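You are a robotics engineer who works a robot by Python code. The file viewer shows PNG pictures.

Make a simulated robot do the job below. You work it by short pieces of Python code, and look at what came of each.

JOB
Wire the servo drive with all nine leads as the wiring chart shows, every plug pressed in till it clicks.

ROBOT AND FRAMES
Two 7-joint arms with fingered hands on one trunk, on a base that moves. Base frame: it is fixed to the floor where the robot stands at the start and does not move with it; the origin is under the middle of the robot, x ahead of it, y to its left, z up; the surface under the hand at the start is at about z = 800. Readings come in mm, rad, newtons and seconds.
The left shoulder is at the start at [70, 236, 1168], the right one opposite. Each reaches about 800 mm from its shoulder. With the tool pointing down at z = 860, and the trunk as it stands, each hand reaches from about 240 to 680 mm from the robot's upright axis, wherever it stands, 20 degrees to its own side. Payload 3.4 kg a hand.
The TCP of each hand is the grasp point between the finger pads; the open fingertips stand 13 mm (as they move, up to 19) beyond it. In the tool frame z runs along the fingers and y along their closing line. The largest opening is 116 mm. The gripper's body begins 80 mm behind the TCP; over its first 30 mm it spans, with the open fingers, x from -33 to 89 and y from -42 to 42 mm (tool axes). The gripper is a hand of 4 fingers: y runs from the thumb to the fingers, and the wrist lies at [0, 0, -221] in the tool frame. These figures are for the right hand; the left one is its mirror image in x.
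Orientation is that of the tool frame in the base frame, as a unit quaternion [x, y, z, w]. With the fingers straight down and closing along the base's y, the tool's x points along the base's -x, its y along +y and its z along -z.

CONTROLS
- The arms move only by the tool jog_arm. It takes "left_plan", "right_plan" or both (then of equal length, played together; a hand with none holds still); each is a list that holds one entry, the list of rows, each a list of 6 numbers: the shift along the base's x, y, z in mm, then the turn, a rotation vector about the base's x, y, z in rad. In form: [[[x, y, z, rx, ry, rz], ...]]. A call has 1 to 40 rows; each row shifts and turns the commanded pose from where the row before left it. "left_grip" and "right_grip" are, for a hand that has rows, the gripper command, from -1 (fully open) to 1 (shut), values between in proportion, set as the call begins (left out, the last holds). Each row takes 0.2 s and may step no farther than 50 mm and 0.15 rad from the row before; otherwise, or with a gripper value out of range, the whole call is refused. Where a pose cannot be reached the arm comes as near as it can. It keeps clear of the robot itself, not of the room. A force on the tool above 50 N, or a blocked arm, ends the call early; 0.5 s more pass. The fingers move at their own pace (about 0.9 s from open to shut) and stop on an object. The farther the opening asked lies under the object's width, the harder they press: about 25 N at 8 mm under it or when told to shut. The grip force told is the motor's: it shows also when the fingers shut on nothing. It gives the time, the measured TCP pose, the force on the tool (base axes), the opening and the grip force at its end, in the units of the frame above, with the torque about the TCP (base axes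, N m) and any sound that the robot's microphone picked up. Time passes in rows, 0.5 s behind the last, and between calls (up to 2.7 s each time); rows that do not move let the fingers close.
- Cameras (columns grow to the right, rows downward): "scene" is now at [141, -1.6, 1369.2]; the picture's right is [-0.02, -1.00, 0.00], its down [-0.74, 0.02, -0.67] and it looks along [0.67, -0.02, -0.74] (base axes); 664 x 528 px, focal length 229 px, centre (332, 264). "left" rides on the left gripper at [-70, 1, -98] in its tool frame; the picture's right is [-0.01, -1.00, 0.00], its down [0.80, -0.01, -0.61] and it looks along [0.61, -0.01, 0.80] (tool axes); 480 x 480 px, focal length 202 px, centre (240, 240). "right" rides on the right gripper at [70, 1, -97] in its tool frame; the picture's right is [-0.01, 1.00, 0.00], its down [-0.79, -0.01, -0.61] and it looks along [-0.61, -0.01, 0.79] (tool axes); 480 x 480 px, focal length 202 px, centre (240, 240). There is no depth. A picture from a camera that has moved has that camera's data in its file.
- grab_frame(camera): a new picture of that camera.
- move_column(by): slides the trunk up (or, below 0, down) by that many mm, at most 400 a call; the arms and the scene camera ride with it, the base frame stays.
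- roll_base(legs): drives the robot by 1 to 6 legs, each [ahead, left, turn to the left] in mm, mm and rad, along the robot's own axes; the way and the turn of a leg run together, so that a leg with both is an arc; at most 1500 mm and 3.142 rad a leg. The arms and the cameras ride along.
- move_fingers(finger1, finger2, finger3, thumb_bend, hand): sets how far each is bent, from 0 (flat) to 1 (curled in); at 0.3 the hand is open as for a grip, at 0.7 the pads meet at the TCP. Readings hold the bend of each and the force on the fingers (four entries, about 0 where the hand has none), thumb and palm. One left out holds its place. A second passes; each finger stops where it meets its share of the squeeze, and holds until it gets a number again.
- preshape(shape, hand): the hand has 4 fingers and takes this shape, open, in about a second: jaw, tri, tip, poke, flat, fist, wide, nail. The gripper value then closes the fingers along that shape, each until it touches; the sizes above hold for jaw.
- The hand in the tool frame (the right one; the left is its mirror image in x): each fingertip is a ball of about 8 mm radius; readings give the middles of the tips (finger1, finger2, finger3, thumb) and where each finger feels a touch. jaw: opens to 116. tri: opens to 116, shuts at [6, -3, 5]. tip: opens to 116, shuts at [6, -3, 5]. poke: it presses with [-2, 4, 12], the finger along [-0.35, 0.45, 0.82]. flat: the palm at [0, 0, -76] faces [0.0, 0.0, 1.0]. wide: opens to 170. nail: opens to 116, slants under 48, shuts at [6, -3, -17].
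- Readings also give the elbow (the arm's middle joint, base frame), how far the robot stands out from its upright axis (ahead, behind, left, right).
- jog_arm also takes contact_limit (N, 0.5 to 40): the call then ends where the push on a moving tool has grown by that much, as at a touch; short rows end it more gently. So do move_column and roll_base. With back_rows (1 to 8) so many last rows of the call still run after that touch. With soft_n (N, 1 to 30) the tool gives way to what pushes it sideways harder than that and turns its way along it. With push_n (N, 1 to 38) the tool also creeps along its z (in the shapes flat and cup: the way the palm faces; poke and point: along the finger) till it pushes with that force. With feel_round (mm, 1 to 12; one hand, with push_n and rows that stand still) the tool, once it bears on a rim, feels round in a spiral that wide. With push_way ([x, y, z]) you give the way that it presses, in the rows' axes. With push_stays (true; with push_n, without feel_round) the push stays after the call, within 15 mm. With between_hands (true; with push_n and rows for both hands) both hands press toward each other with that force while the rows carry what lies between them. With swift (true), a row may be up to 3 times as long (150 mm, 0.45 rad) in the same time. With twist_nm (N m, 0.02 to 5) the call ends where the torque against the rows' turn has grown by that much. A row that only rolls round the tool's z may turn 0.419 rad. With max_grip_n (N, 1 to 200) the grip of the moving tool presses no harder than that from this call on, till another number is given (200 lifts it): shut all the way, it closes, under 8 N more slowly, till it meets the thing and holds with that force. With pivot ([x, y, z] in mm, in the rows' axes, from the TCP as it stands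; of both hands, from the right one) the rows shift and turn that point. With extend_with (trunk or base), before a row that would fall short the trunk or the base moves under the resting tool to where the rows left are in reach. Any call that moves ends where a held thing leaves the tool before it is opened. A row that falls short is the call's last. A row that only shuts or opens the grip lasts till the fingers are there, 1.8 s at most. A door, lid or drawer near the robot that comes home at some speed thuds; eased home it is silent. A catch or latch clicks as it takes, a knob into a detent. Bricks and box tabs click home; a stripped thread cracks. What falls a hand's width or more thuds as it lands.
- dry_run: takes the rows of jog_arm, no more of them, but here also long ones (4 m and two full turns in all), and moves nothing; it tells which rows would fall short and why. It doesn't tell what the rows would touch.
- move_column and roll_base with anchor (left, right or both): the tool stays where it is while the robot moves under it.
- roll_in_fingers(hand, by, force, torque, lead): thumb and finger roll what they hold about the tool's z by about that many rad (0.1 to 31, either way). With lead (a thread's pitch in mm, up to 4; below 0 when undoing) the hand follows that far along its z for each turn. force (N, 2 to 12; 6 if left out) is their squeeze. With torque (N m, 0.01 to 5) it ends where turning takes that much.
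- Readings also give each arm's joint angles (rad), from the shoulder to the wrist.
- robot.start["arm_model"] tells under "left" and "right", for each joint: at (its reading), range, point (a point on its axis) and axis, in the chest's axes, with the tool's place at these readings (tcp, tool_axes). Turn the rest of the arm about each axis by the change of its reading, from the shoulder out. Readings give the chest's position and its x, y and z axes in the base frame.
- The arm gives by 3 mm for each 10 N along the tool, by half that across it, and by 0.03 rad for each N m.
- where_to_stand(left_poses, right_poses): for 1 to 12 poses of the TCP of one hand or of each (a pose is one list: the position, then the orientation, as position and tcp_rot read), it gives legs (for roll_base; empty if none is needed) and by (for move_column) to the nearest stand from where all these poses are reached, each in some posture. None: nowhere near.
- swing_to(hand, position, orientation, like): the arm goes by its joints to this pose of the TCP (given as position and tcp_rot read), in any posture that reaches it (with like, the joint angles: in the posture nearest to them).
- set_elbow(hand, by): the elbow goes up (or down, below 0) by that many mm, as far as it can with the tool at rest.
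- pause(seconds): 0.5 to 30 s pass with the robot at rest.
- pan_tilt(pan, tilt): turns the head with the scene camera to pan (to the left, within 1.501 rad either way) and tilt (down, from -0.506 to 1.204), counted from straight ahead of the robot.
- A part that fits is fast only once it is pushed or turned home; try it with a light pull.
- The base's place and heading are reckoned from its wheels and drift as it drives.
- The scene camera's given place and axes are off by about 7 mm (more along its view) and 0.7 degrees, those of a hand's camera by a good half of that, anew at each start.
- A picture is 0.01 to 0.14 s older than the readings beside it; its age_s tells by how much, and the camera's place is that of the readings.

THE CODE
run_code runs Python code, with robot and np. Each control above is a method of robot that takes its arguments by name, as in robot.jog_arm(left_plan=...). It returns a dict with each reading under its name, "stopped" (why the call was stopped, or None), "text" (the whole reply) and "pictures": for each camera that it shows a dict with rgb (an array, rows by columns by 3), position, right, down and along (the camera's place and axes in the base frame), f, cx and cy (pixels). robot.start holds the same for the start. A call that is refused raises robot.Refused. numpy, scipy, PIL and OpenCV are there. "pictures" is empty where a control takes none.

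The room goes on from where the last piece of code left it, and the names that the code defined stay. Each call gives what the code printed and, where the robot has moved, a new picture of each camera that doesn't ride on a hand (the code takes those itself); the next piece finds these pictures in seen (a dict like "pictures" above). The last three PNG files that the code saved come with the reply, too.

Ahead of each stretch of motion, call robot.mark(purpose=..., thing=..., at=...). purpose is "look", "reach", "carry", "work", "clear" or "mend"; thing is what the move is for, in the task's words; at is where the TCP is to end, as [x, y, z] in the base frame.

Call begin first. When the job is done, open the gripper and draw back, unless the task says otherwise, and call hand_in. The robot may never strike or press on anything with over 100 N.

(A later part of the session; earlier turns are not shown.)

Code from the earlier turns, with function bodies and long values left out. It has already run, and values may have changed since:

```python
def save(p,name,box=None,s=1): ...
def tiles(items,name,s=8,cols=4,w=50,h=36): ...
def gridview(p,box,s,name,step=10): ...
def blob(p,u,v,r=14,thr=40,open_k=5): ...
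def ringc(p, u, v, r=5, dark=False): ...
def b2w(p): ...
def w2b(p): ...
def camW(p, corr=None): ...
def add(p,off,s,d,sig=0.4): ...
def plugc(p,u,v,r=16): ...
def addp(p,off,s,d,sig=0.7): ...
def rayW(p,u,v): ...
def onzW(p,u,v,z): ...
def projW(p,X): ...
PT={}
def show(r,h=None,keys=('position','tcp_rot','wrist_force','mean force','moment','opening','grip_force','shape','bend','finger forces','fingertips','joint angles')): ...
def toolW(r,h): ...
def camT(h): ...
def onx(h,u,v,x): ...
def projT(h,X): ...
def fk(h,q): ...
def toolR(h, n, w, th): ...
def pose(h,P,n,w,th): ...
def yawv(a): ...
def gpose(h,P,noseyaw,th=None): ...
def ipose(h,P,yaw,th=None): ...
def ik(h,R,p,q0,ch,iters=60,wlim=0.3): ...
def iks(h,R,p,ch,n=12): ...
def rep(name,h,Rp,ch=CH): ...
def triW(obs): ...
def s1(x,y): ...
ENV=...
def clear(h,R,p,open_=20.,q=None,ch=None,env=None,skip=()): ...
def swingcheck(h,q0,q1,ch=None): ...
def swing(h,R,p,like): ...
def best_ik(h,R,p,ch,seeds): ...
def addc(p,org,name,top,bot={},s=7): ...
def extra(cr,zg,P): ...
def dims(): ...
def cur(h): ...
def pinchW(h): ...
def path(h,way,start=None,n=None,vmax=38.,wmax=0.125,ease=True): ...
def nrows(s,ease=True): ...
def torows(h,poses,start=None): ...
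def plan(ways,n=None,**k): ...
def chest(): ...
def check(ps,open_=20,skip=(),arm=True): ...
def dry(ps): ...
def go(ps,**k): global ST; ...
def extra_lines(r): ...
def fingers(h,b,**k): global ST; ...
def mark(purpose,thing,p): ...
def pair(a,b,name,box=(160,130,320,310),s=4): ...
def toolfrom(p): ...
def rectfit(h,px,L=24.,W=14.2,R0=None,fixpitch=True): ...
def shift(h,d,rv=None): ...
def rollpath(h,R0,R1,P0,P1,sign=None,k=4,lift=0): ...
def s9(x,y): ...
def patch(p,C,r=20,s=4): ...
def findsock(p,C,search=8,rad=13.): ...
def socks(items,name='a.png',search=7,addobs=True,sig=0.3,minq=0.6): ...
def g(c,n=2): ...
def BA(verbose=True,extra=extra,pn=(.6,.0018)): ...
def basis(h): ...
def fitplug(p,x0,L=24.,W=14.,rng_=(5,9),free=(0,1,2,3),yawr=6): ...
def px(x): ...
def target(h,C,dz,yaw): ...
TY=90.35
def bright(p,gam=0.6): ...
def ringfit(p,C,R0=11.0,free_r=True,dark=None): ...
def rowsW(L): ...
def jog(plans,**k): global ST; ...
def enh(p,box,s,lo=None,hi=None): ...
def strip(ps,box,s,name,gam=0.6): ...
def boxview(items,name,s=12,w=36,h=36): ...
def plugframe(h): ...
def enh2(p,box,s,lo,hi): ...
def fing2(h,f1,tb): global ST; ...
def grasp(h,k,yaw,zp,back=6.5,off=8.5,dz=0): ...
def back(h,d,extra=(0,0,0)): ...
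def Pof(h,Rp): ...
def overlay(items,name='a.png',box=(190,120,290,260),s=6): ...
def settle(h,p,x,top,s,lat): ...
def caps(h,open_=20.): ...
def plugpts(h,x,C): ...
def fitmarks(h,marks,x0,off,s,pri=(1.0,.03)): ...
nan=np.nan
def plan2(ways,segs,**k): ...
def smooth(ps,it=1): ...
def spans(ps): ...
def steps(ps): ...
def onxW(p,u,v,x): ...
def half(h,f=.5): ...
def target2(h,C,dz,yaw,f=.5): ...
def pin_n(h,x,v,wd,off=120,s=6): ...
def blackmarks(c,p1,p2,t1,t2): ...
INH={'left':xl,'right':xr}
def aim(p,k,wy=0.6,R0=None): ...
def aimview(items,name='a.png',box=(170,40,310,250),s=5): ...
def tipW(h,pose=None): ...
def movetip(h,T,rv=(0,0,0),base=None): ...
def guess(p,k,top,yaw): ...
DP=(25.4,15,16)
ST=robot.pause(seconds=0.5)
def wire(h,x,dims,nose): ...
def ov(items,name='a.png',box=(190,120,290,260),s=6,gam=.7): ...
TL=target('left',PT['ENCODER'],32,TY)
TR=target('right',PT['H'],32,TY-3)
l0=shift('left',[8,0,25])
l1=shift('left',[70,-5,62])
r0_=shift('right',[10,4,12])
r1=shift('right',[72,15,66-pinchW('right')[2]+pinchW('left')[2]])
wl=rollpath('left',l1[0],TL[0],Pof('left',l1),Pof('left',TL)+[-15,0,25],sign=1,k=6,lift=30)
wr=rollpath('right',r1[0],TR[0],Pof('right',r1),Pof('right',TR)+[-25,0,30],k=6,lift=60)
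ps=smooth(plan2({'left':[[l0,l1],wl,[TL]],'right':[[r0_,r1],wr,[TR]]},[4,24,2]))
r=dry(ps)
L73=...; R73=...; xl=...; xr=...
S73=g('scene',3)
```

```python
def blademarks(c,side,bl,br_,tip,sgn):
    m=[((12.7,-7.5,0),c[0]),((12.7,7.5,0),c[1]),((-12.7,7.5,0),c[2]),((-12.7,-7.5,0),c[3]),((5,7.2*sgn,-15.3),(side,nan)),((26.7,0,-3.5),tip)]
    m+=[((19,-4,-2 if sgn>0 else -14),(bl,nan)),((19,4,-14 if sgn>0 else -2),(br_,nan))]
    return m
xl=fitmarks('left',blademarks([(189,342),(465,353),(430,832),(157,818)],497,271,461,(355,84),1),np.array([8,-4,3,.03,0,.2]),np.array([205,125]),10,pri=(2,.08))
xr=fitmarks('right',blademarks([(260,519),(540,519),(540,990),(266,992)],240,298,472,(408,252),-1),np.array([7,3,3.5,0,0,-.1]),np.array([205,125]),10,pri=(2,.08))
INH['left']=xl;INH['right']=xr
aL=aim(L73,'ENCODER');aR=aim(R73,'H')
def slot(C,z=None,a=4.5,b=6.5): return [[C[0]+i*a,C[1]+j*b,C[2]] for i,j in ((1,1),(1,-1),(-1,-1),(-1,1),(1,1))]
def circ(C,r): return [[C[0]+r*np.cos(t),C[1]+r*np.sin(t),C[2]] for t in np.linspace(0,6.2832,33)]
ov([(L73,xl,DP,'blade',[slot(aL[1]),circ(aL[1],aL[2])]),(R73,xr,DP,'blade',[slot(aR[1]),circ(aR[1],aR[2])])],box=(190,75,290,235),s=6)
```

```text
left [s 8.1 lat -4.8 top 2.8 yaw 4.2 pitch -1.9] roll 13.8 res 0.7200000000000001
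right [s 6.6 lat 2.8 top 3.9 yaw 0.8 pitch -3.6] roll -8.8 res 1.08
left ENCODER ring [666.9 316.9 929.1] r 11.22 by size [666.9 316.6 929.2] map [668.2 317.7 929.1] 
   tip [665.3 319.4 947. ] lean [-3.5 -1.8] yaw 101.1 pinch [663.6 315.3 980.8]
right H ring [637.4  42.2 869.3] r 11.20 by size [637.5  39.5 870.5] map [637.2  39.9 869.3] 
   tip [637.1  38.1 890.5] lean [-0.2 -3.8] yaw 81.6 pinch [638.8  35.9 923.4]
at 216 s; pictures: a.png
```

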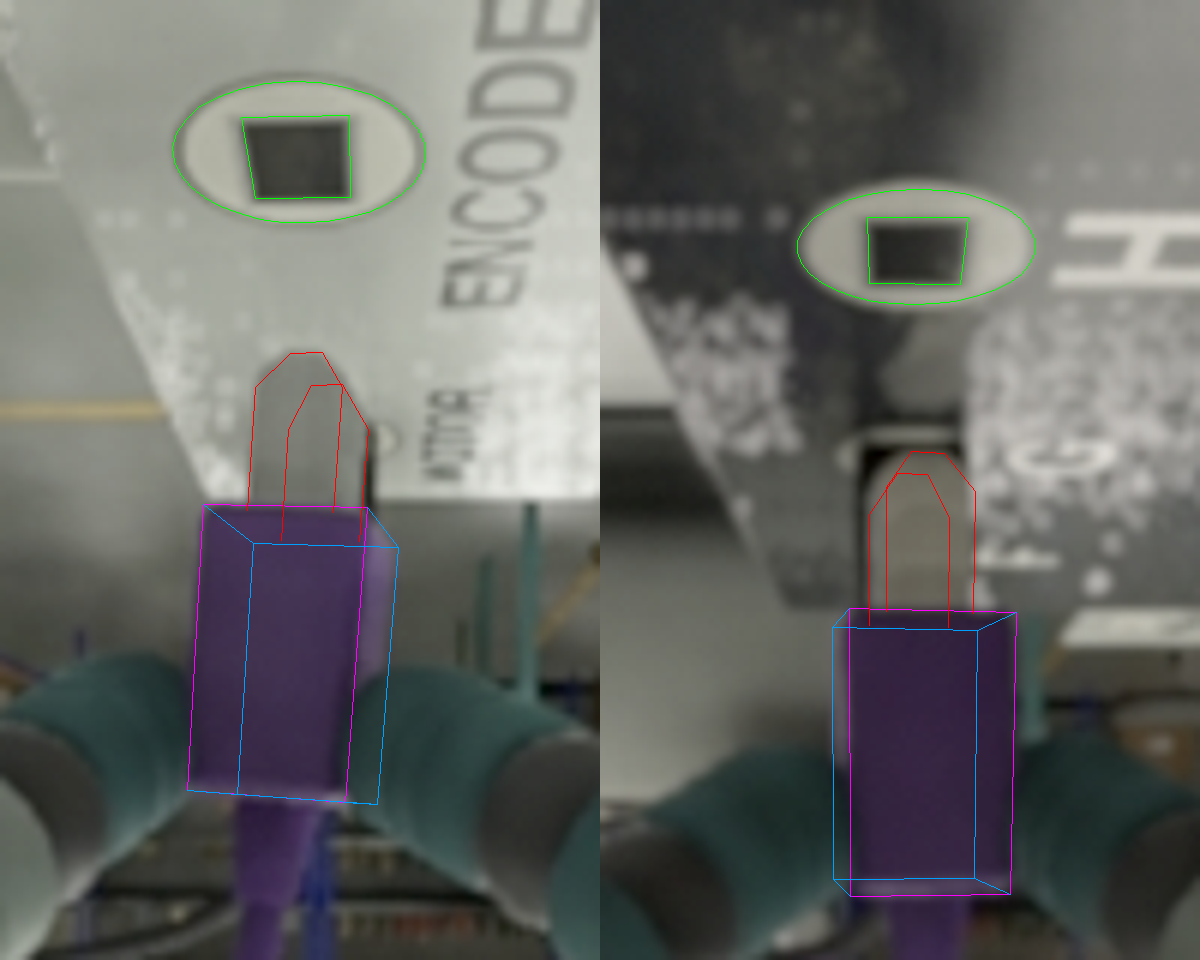

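```python
q=np.array(ST['right_joint angles']); _,_,pts=fk('right',q)
print('wrist',pts[5][0]+chest(),'axis6',pts[5][1].round(2).tolist(),'elbow',pts[3][0]+chest(), b2w(ST['right_elbow']))
for yw,ly in ((0,0),(4,-2),(5,-2.5),(6,-3),(8,-3)):
  for z in (873,861):
    t=movetip('right',[637.4,40.3,z],(1.5,ly,yw)); q2,e,el=ik('right',*t,q,chest(),12); _,_,pts=fk('right',q2)
    print(yw,ly,z,[clear('right',*t,20,q2,chest(),env={k:ENV[k]})[0] for k in ('head','knob','lever','drive')],pts[5][0]+chest(),pts[5][1].round(2).tolist(),q2.round(2).tolist())
```

```text
wrist [ 637.7 -150.4 1054.3] axis6 [0.47, -0.44, -0.77] elbow [ 428.5 -369.2 1089.9] [ 425.5 -371.  1091.4]
0 0 873 [31.3, 27.5, 13.6, 19.2] [ 639.7 -152.4 1030.4] [0.37, -0.44, -0.82] [0.84, 0.18, -1.12, 1.13, 1.77, -0.83, -2.77]
0 0 861 [31.3, 23.1, 13.6, 7.7] [ 639.7 -152.4 1018.4] [0.33, -0.45, -0.83] [0.83, 0.16, -1.11, 1.09, 1.78, -0.83, -2.82]
4 -2 873 [23.6, 22.7, 7.1, 19.3] [ 647.4 -152.  1030.6] [0.34, -0.44, -0.83] [0.85, 0.15, -1.1, 1.08, 1.79, -0.9, -2.88]
4 -2 861 [23.6, 18.0, 7.1, 7.8] [ 647.4 -152.  1018.6] [0.3, -0.44, -0.84] [0.83, 0.13, -1.09, 1.03, 1.79, -0.9, -2.92]
5 -2.5 873 [21.7, 21.6, 5.6, 19.4] [ 649.3 -151.8 1030.7] [0.33, -0.44, -0.84] [0.85, 0.14, -1.09, 1.06, 1.79, -0.91, -2.9]
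5 -2.5 861 [21.7, 16.8, 5.6, 7.8] [ 649.3 -151.8 1018.7] [0.29, -0.44, -0.85] [0.83, 0.12, -1.08, 1.02, 1.79, -0.92, -2.94]
6 -3 873 [19.8, 20.7, 4.1, 19.5] [ 651.2 -151.5 1030.8] [0.32, -0.44, -0.84] [0.85, 0.13, -1.08, 1.05, 1.79, -0.93, -2.92]
6 -3 861 [19.8, 15.8, 4.1, 7.9] [ 651.2 -151.5 1018.8] [0.28, -0.44, -0.85] [0.84, 0.11, -1.08, 1.01, 1.8, -0.93, -2.97]
8 -3 873 [13.2, 17.4, -0.7, 19.5] [ 657.8 -150.8 1031. ] [0.29, -0.44, -0.85] [0.86, 0.11, -1.07, 1.0, 1.81, -0.98, -2.97]
8 -3 861 [13.2, 12.3, -0.7, 7.8] [ 657.8 -150.8 1019. ] [0.25, -0.44, -0.86] [0.84, 0.09, -1.05, 0.95, 1.8, -0.98, -2.98]
at 216 s; pictures: none, as the robot has not moved
```

```python
tl=movetip('left',[667.2,316.6,933],(1,-3,-10)); tr=movetip('right',[637.4,40.2,873.3],(1.5,-2.5,6))
ps=plan({'left':[tl],'right':[tr]},n=4); check(ps); r=dry(ps)
mark('carry','purple lead plugs to ENCODER and H',tl[1])
go(ps)
L74=g('left',3);R74=g('right',3)
aL=aim(L74,'ENCODER');aR=aim(R74,'H')
ov([(L74,xl,DP,'blade',[slot(aL[1]),circ(aL[1],aL[2])]),(R74,xr,DP,'blade',[slot(aR[1]),circ(aR[1],aR[2])])],box=(200,110,285,235),s=7)
strip([L74,R74],(205,110,275,180),10,'b.png')
```

```text
left 4 rows; clearance (28.5, 'motbox', 'tip', 3) margin 0.10 err 0.0 [1.54, 0.8, -2.01, 1.64, 0.67, -1.8, 0.78]
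right 4 rows; clearance (3.0, 'lever', 'arm', 3) margin 0.09 err 0.1 [0.81, 0.1, -0.99, 1.04, 1.71, -0.98, -2.91]
every row is in reach
left fingertips at the last pose, as now bent (base frame): [[979.0, 331.0, 966.0], [978.0, 328.0, 1011.0], [940.0, 344.0, 1009.0], [953.0, 338.0, 967.0]]
right fingertips at the last pose, as now bent (base frame): [[872.0, 67.0, 903.0], [866.0, 64.0, 948.0], [907.0, 62.0, 950.0], [899.0, 64.0, 905.0]]
left pinch [663.7 315.  967.1] err [0.7 2.6 0.5] [-0.1  0.2  0.1] F [ 0.4 -0.1 -0.3] q [1.38, 0.85, -1.79, 1.65, 0.54, -1.86, 0.68]
right pinch [637.5  36.1 903.2] err [-0.4 -1.  -2.9] [ 0.   0.2 -0.2] F [-0.2 -0.2 -0.4] q [0.88, 0.16, -1.15, 1.06, 1.87, -0.9, -2.93]
left ENCODER ring [669.4 316.6 929.1] r 11.23 by size [669.3 316.4 929.2] map [668.2 317.7 929.1] 
   tip [668.  319.6 932.7] lean [-0.9 -0.3] yaw 91.1 pinch [664.  315.5 966.3]
right H ring [635.7  43.7 869.3] r 10.92 by size [635.7  44.  869.2] map [637.2  39.9 869.3] 
   tip [635.4  38.4 871.9] lean [ 2.3 -2. ] yaw 87.4 pinch [636.1  35.4 904.7]
at 217 s; pictures: scene, a.png, b.png
```

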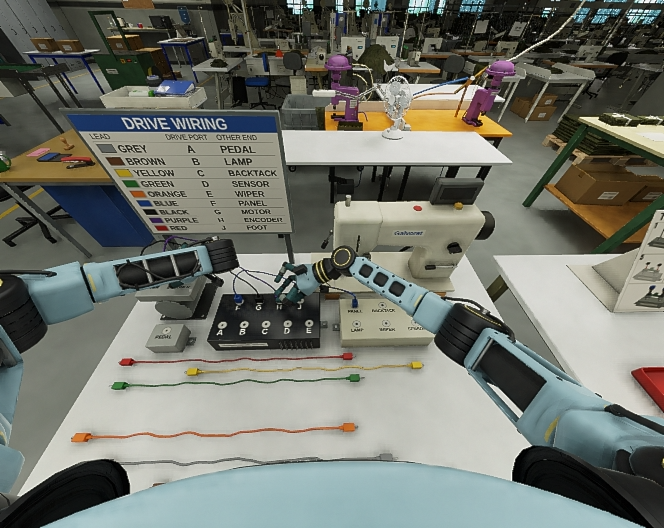

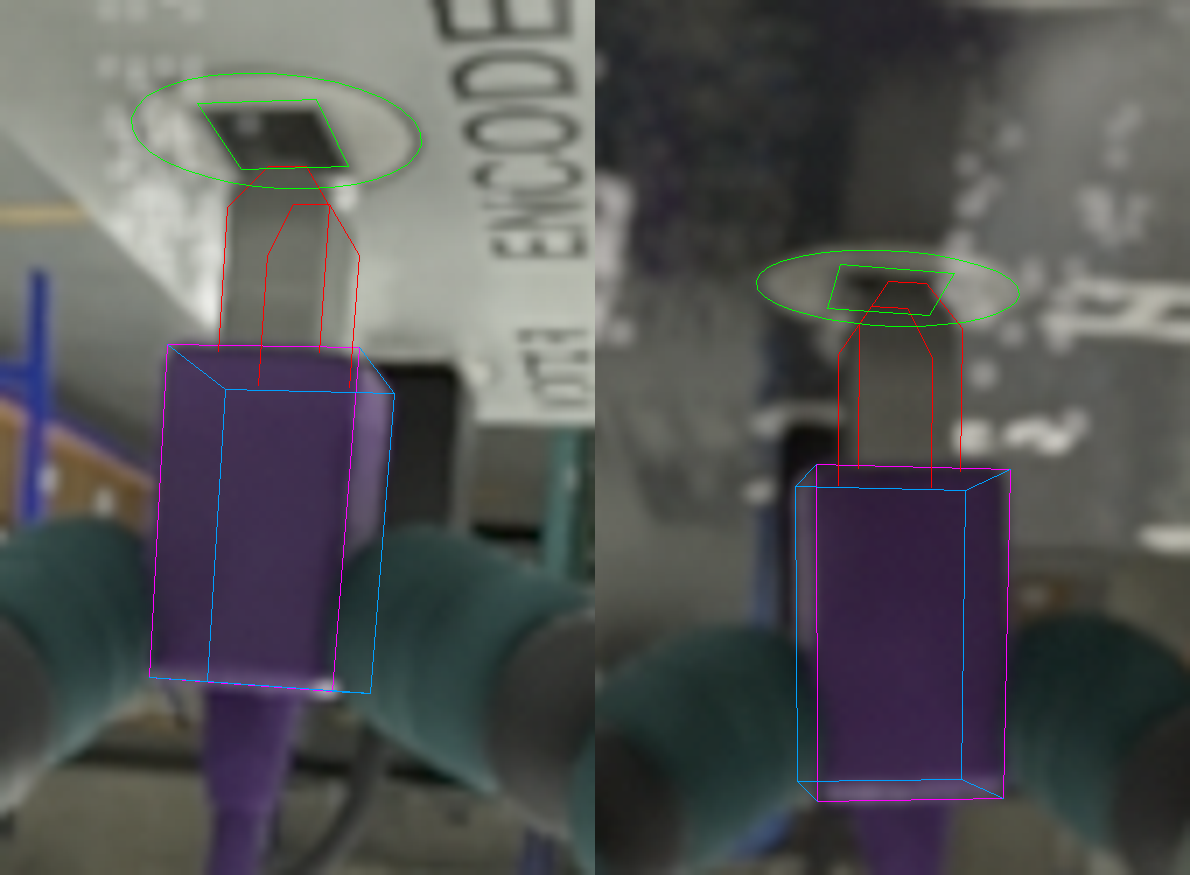

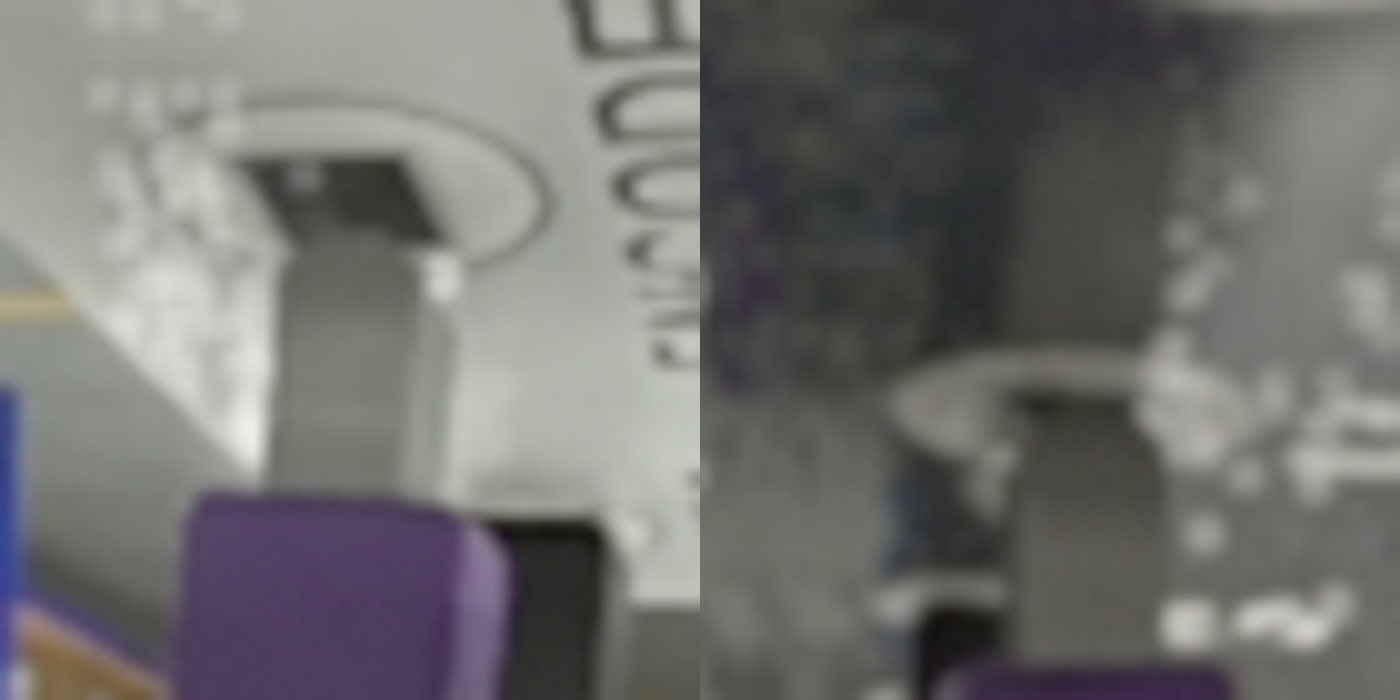

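```python
mark('work','purple lead plugs into ENCODER and H',shift('left',[1.2,-3.2,-11])[1])
jog({'left':[[1.3,-3.4,-.5],[0,0,-2],[0,0,-2],[0,0,-2],[0,0,-2],[0,0,-2]],'right':[[.3,1.5,-.3],[0,0,-1.7],[0,0,-2],[0,0,-2],[0,0,-2],[0,0,-2]]},contact_limit=4)
L75=g('left',3);R75=g('right',3)
strip([L75,R75],(200,115,280,225),7,'b.png')
```

```text
left pinch [665.4 310.8 960.2] F [0.2 0.3 0.3] mean [0. 0. 0.] M [0.01, 0.03, -0.02] fing 7.4 7.5
right pinch [639.2  36.3 898. ] F [-0.7  0.4 -0.3] mean [0. 0. 0.] M [-0.04, 0.03, 0.01] fing 6.8 6.0
  > stopped in row 6 (right hand): the force on the tool changed by as much as was asked; the commanded pose now lies on the row's line, as far along as the tool got
at 219 s; pictures: scene, b.png
```

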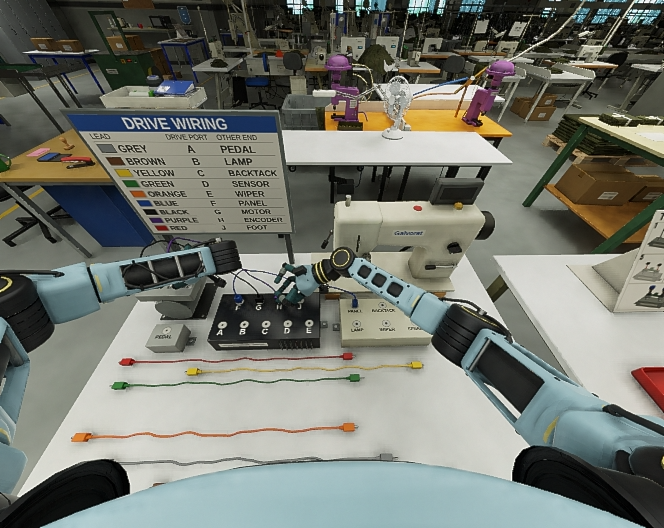

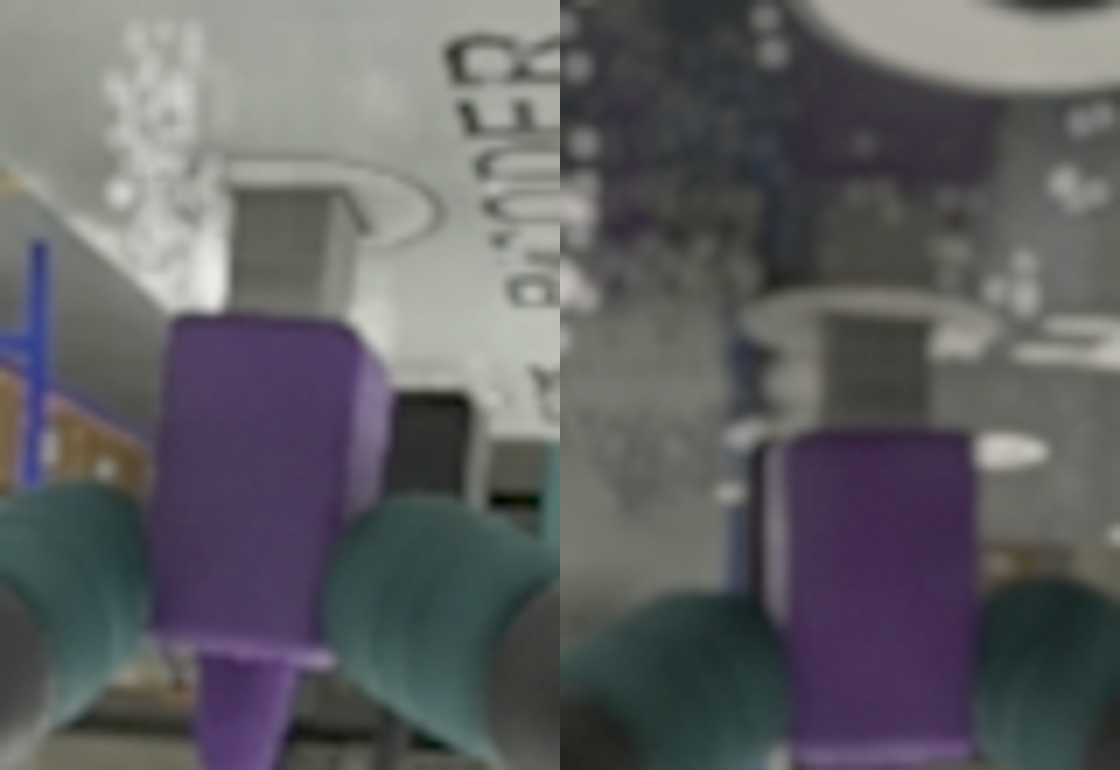

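```python
jog({'left':[[0,0,-2]]*4,'right':[[0,0,-2]]*4},contact_limit=6)
L76=g('left',3);R76=g('right',3)
strip([L76,R76],(200,115,280,235),7,'b.png')
```

```text
left pinch [665.  311.7 956.4] F [-2.1 -0.5  0.4] mean [0. 0. 0.] M [-0.03, -0.01, -0.01] fing 6.6 8.7
right pinch [638.8  36.9 894.9] F [-1.4  0.8  1.4] mean [0. 0. 0.] M [0.02, 0.0, 0.02] fing 6.5 6.9
  > stopped in row 4 (right hand): the force on the tool changed by as much as was asked; the commanded pose now lies on the row's line, as far along as the tool got
at 221 s; pictures: scene, b.png
```

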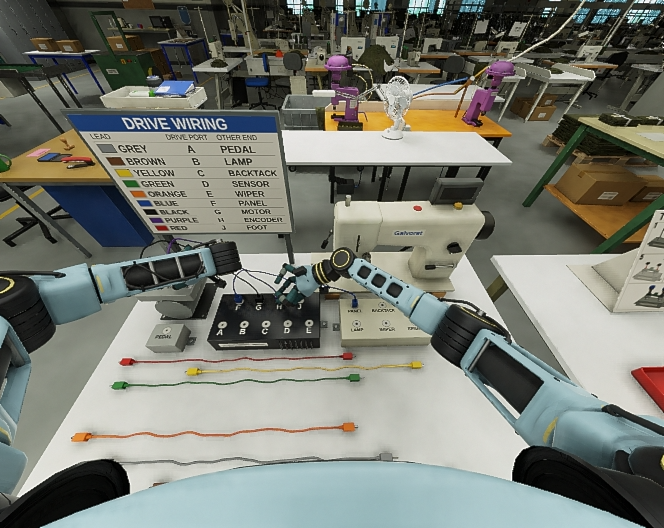

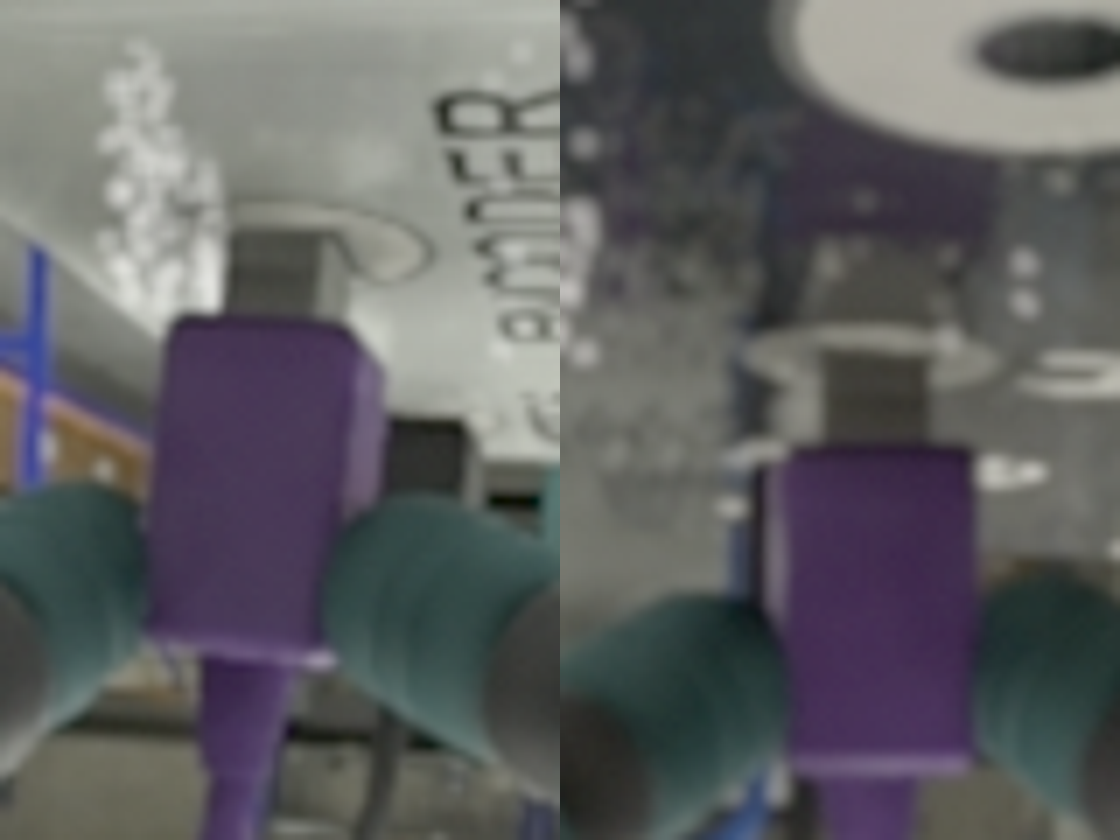

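```python
jog({'left':[[-.6,0,0],[0,0,0],[0,0,0],[0,0,0],[0,0,0]],'right':[[-.4,.3,0],[0,0,0],[0,0,0],[0,0,0],[0,0,0]]},push_n=5,push_way=[0,0,-1])
L77=g('left',3);R77=g('right',3)
strip([L77,R77],(200,115,280,235),7,'b.png')
```

```text
left pinch [665.1 311.4 955.2] F [-0.  -0.5  4.4] mean [-0.8 -0.   3.6] M [0.02, -0.04, 0.02] fing 7.3 7.8
right pinch [638.4  37.4 894.4] F [0.8 0.7 5.2] mean [ 1.6 -0.6  3.8] M [0.01, -0.03, 0.02] fing 6.3 7.6
at 222 s; pictures: scene, b.png
```

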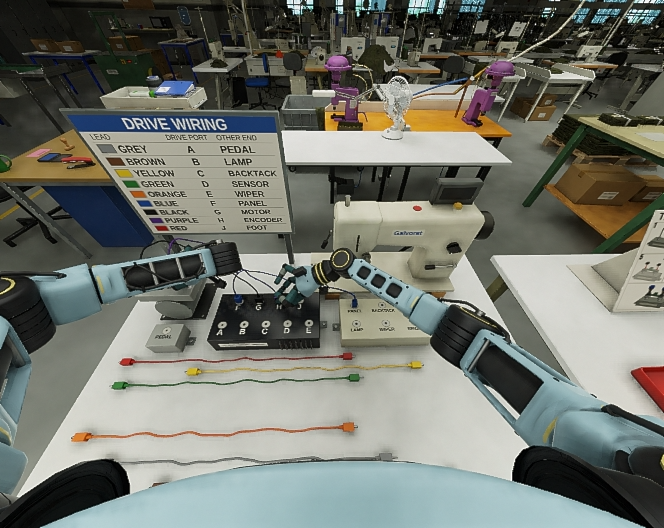

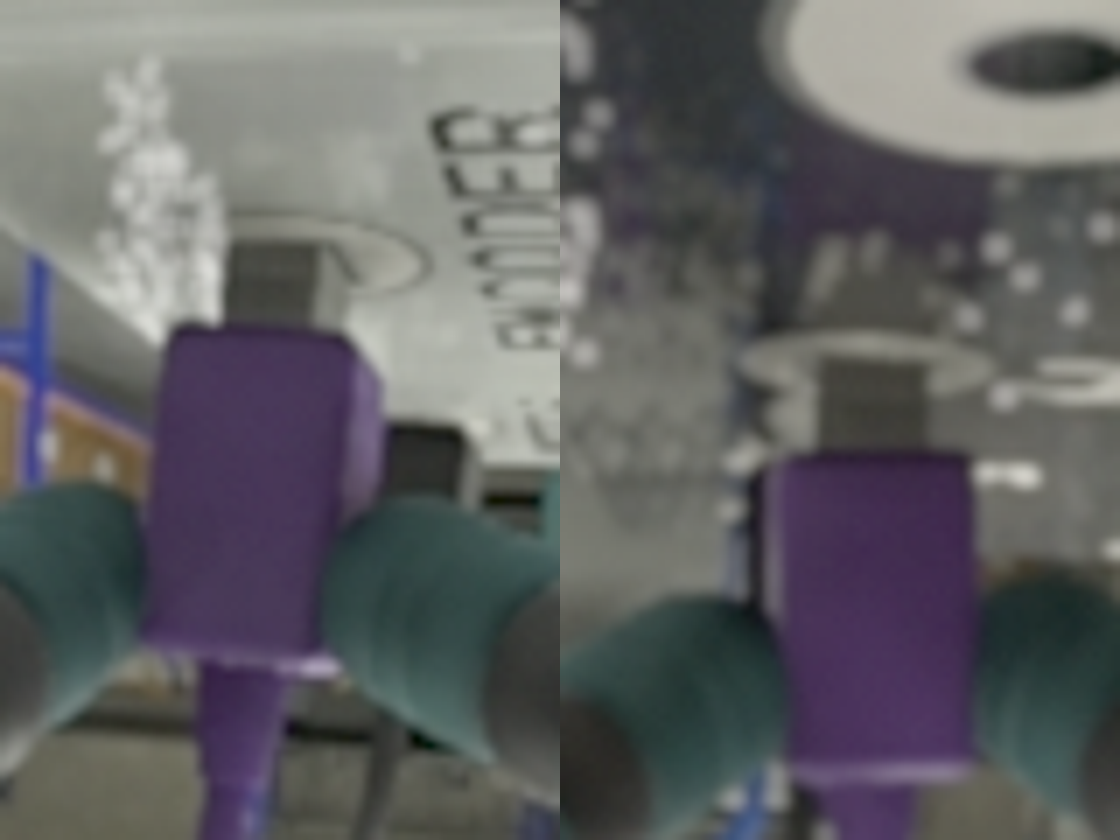

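```python
mark('work','purple lead plugs: press home',shift('left',[3.5,4.5,20])[1])
fingers('left',0.595); fingers('right',0.595)
ps=plan({'left':[shift('left',[2,2,10]),shift('left',[3.6,4.6,19])],'right':[shift('right',[-1,2,10]),shift('right',[-2,4,20])]},n=3)
go(ps)
L78=g('left',3);R78=g('right',3)
strip([L78,R78],(180,60,310,270),4,'b.png')
```

```text
left bend [0.59, 0.65, 0.66, 0.58] forces [0.1, 0.1, 0.0, 0.0, 0.1, 0.0] tips [-18.2, 23.9, 4.9] [-19.8, -23.3, 4.1] open 33.7 grip 0.3
right bend [0.59, 0.66, 0.66, 0.59] forces [0.0, 0.0, 0.0, 0.1, 0.1, 0.1] tips [18.9, 22.8, 4.8] [18.5, -23.5, 4.8] open 32.7 grip 0.0
left pinch [667.8 317.3 973.5] err [-0.3  0.4  0.4] [-0.  0. -0.] F [0.5 0.9 0.5] q [1.38, 0.85, -1.78, 1.64, 0.53, -1.87, 0.66]
right pinch [635.6  41.5 913. ] err [-0.4  0.2 -0.1] [-0. -0.  0.] F [ 0.7 -0.6 -0.9] q [0.89, 0.16, -1.14, 1.09, 1.84, -0.9, -2.88]
at 226 s; pictures: scene, b.png
```

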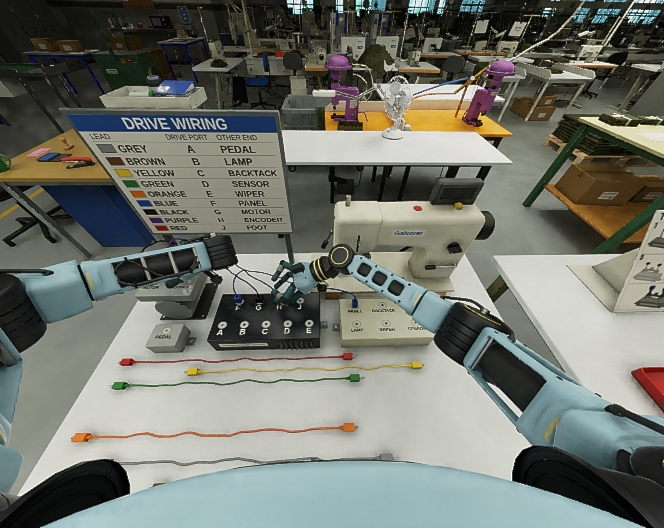

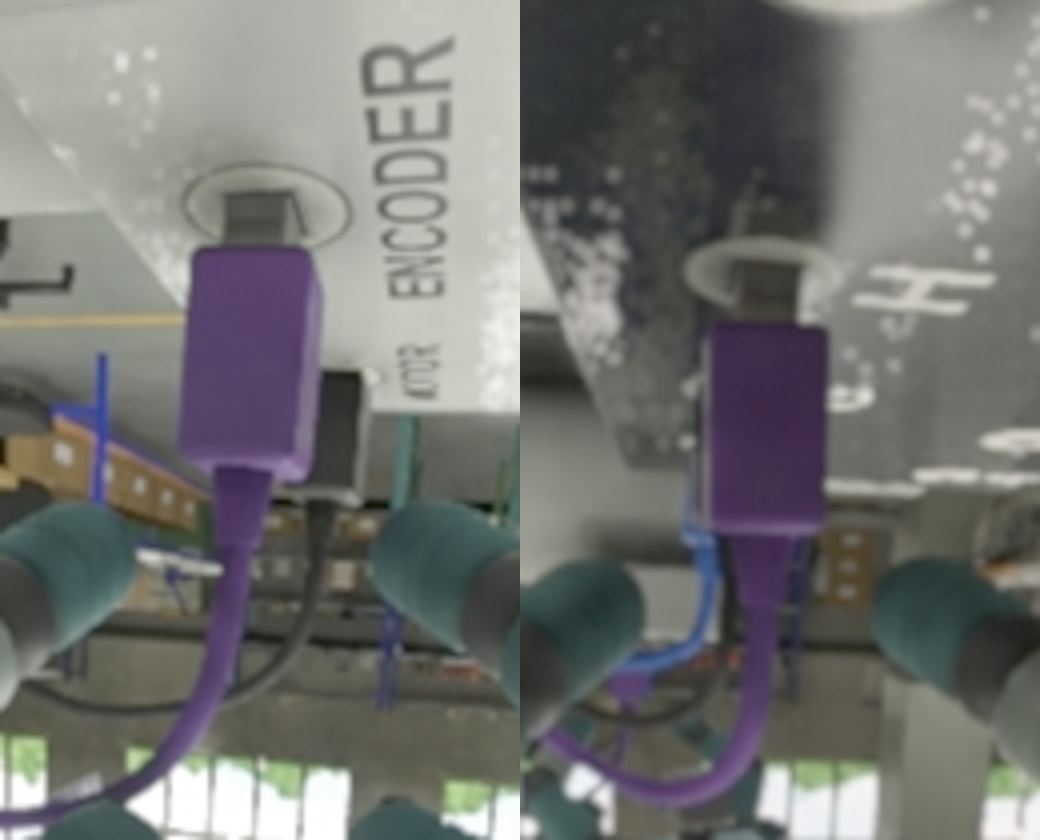

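```python
fingers('left',0.688); fingers('right',0.688)
jog({'left':[[1.5,0,-3],[0,0,-3]]+[[0,0,-2]]*5+[[0,0,-1.5]],'right':[[0,0,-3],[0,0,-3]]+[[0,0,-2]]*5+[[0,0,-1]]},contact_limit=24)
L79=g('left',3);R79=g('right',3)
strip([L79,R79],(195,100,295,250),5,'b.png')
```

```text
left bend [0.67, 0.65, 0.66, 0.68] forces [0.3, 0.0, 0.0, 0.0, 0.0, 0.1] tips [-18.8, 11.9, 5.0] [-19.2, -11.4, 5.7] open 8.5 grip 0.5
right bend [0.68, 0.66, 0.66, 0.68] forces [0.0, 0.0, 0.0, 0.0, 0.1, 0.0] tips [19.5, 11.0, 5.2] [19.6, -11.2, 4.8] open 7.5 grip 0.0
left pinch [668.6 315.2 959.8] F [-1.3  2.   9.8] mean [0. 0. 0.] M [-0.02, 0.1, -0.03] fing 3.5 7.9
right pinch [636.2  40.  903.1] F [ 2.8  1.4 12. ] mean [0. 0. 0.] M [-0.01, -0.21, 0.03] fing 2.4 11.1
  > heard: snap, snap
at 231 s; pictures: scene, b.png
```

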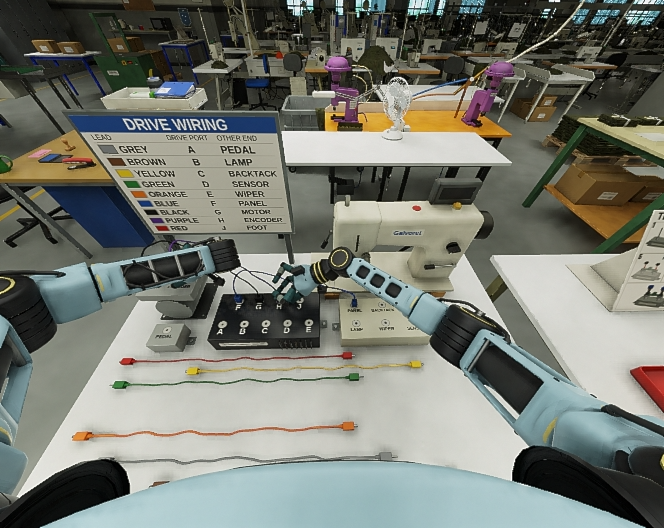

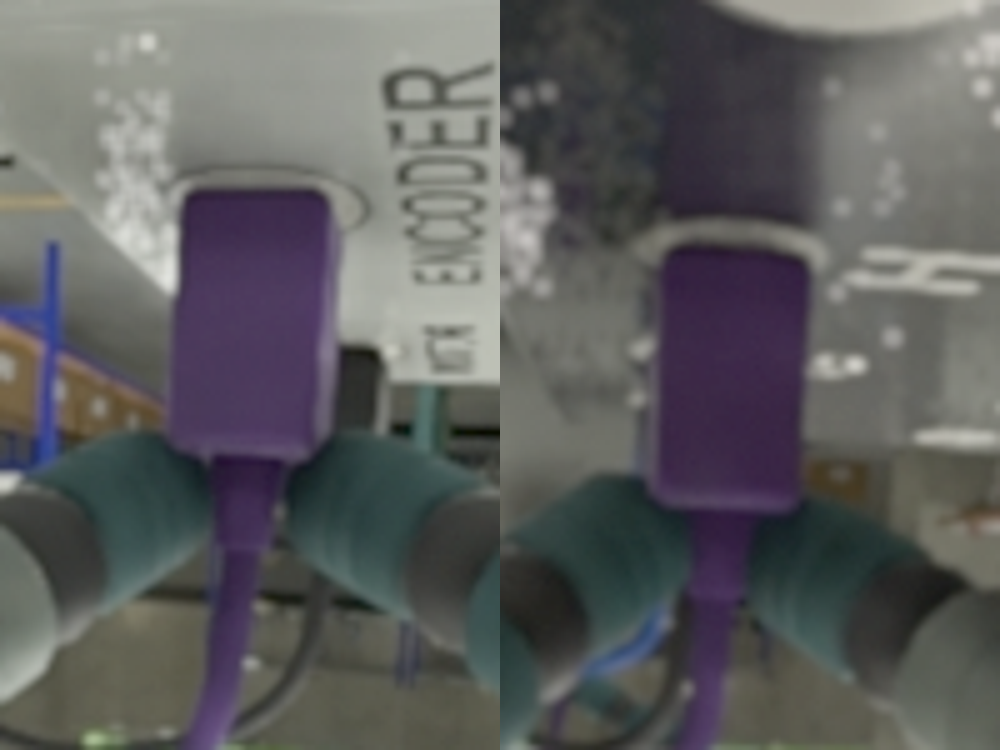

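```python
mark('work','purple lead plugs: light pull',shift('left',[0,0,8])[1])
fing2('left',0.74,0.712); fing2('right',0.74,0.712)
jog({'left':[[0,0,3],[0,0,3],[0,0,3],[0,0,0],[0,0,0],[0,0,0]],'right':[[0,0,4],[0,0,3.5],[0,0,3.5],[0,0,0],[0,0,0],[0,0,0]]})
L80=g('left',3);R80=g('right',3)
strip([L80,R80],(195,100,295,250),5,'b.png')
```

```text
left bend [0.69, 0.65, 0.66, 0.7] forces [5.3, 0.1, 0.0, 0.0, 11.7, 0.0] tips [-18.3, 9.2, 4.6] [-16.5, -9.1, 6.1] F [-3.   0.4 11.7]
right bend [0.72, 0.66, 0.66, 0.67] forces [2.0, 0.0, 0.1, 0.1, 16.6, 0.0] tips [18.5, 4.5, 1.8] [21.5, -11.2, 4.0] F [ 2.2  1.8 11.4]
left pinch [671.9 316.4 964.5] F [-2.1 -1.4  0. ] mean [-1.9 -0.9  0.1] M [0.01, -0.01, -0.02] fing 2.5 3.0
right pinch [636.2  42.4 906.4] F [ 2.   3.7 -1.7] mean [ 1.9  3.9 -1.4] M [0.08, -0.08, 0.06] fing 2.3 5.7
at 234 s; pictures: scene, b.png
```

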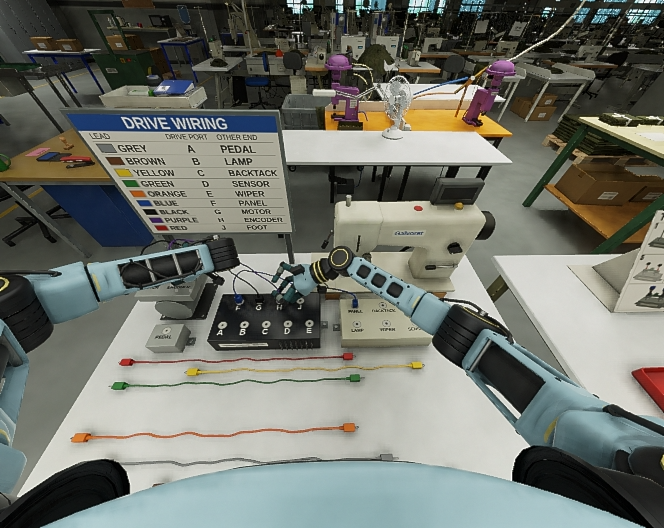

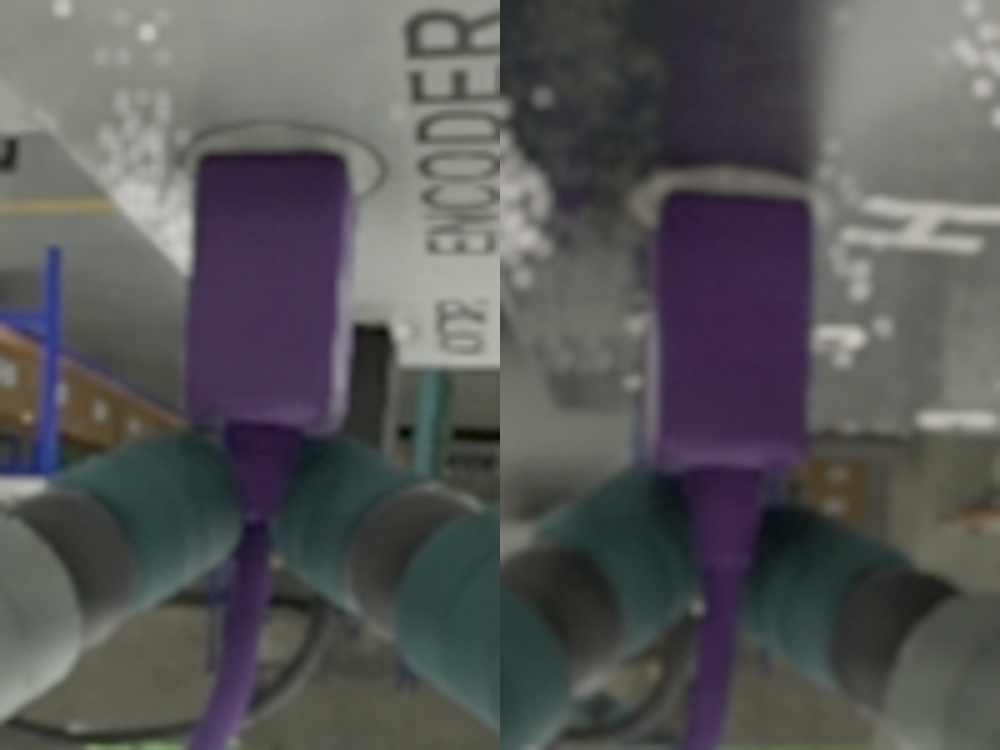

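```python
ENV['pH']=([629,32,869],[645,48,908]); ENV['pENC']=([660,309,929],[676,325,968])
mark('clear','purple lead plugs',back('left',45,(0,0,5))[1])
fingers('left',0.6); fingers('right',0.6)
GL=grasp('left','redL',108,811.5,back=5,off=0,dz=45); GR=grasp('right','redR',-85,811.5,back=7,off=0,dz=62)
bl=back('left',42,(0,0,8)); br=back('right',40,(-30,0,8))
wl=rollpath('left',bl[0],GL[0],Pof('left',bl),Pof('left',GL)+[0,0,30],sign=-1,k=6,lift=35)
wr=rollpath('right',br[0],GR[0],Pof('right',br),Pof('right',GR)+[0,0,20],k=6,lift=35)
ps=smooth(plan2({'left':[[bl],wl,[GL]],'right':[[back('right',18,(-7,0,3)),br],wr,[GR]]},[4,21,2]))
steps(ps); check(ps,30,skip=[('pH','tip'),('pENC','tip'),('pH','fing'),('pENC','fing')]); r=dry(ps)
print([ (i,clear('right',*t,30,None,None,env={k:ENV[k] for k in ('pPANEL','pH','mach')})) for i,t in enumerate(ps['right'])][::3])
```

```text
left bend [0.6, 0.65, 0.66, 0.6] forces [0.1, 0.0, 0.0, 0.0, 0.0, 0.0] tips [-19.1, 23.2, 4.8] [-18.4, -21.6, 4.6] open 30.0 grip 0.1
right bend [0.61, 0.66, 0.66, 0.59] forces [0.0, 0.0, 0.0, 0.0, 0.1, 0.0] tips [18.6, 22.2, 4.2] [19.6, -23.3, 5.4] open 29.7 grip 0.1
left 29 max step 16.4 turn 0.134
right 29 max step 13.1 turn 0.076
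left 29 rows; clearance (13.6, 'ped', 'spare', 28) margin 0.14 err 0.0 [1.11, 1.34, -1.7, 1.71, 0.98, -1.4, -2.26]
right 29 rows; clearance (5.5, 'lever', 'arm', 1) margin 0.11 err 0.0 [1.43, -0.05, -2.04, 1.53, 1.43, -1.63, -1.58]
every row is in reach
left fingertips at the last pose, as now bent (base frame): [[789.0, 488.0, 857.0], [797.0, 445.0, 857.0], [839.0, 451.0, 857.0], [833.0, 494.0, 857.0]]
right fingertips at the last pose, as now bent (base frame): [[691.0, -91.0, 874.0], [697.0, -48.0, 874.0], [738.0, -52.0, 874.0], [736.0, -95.0, 874.0]]
[(0, (4.0, 'pH', 'tip')), (3, (19.2, 'pH', 'tip')), (6, (44.5, 'pH', 'tip')), (9, (70.3, 'pH', 'tip')), (12, (95.5, 'pH', 'tip')), (15, (98.6, 'mach', 'tip')), (18, (79.1, 'mach', 'tip')), (21, (56.5, 'mach', 'tip')), (24, (32.9, 'mach', 'tip')), (27, (8.8, 'mach', 'tip'))]
at 237 s; pictures: scene
```

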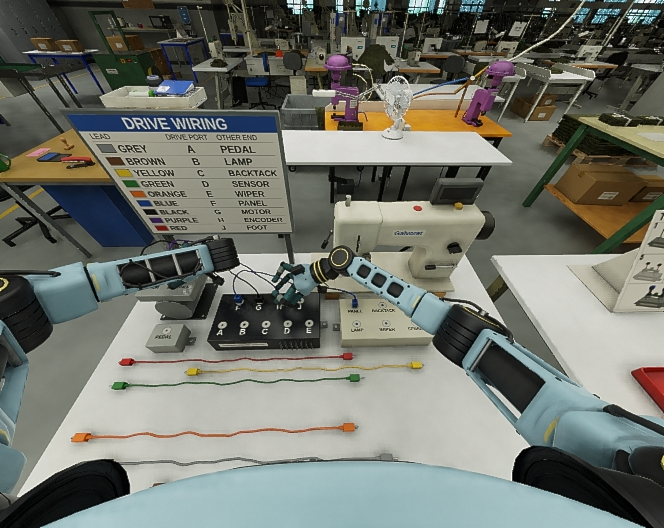

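```python
bl=back('left',42,(-6,0,8)); bl2=back('left',45,(-50,5,20)); br=back('right',38,(-32,0,8))
wl=rollpath('left',bl2[0],GL[0],Pof('left',bl2),Pof('left',GL)+[-10,0,30],sign=-1,k=6,lift=25)
wr=rollpath('right',br[0],GR[0],Pof('right',br),Pof('right',GR)+[-8,0,20],k=6,lift=30)
ps=smooth(plan2({'left':[[bl,bl2],wl,[GL]],'right':[[back('right',18,(-9,0,3)),br],wr,[GR]]},[5,20,2]))
steps(ps); check(ps,30,skip=[('pH','tip'),('pENC','tip'),('pH','fing'),('pENC','fing')]); r=dry(ps)
if 'every row' in r['text']:
    mark('reach','red lead plugs',GL[1]); go(ps)
    L81=g('left',3);R81=g('right',3)
    save(L81,'a.png',s=2); save(R81,'b.png',s=2)
```

```text
left 29 max step 17.7 turn 0.140
right 29 max step 13.0 turn 0.080
left 29 rows; clearance (13.6, 'ped', 'spare', 28) margin 0.11 err 0.0 [1.1, 1.34, -1.69, 1.71, 0.98, -1.41, -2.26]
right 29 rows; clearance (6.4, 'lever', 'arm', 1) margin 0.10 err 0.0 [1.43, -0.05, -2.04, 1.53, 1.43, -1.63, -1.58]
every row is in reach
left fingertips at the last pose, as now bent (base frame): [[789.0, 488.0, 857.0], [797.0, 445.0, 857.0], [839.0, 451.0, 857.0], [834.0, 495.0, 857.0]]
right fingertips at the last pose, as now bent (base frame): [[691.0, -91.0, 874.0], [696.0, -48.0, 874.0], [737.0, -52.0, 873.0], [735.0, -95.0, 874.0]]
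left pinch [488.9 442.3 858.4] err [1.1 0.5 1.9] [-0.1  0.2  0. ] F [0.4 0.1 0. ] q [1.49, 1.32, -2.12, 1.72, 1.06, -1.35, -2.22]
right pinch [ 490.6 -151.   875.5] err [-0.3  0.1  2. ] [-0.1  0.1  0. ] F [0.3 0.1 0.1] q [1.32, 0.0, -1.92, 1.54, 1.3, -1.75, -1.6]
at 244 s; pictures: scene, a.png, b.png
```

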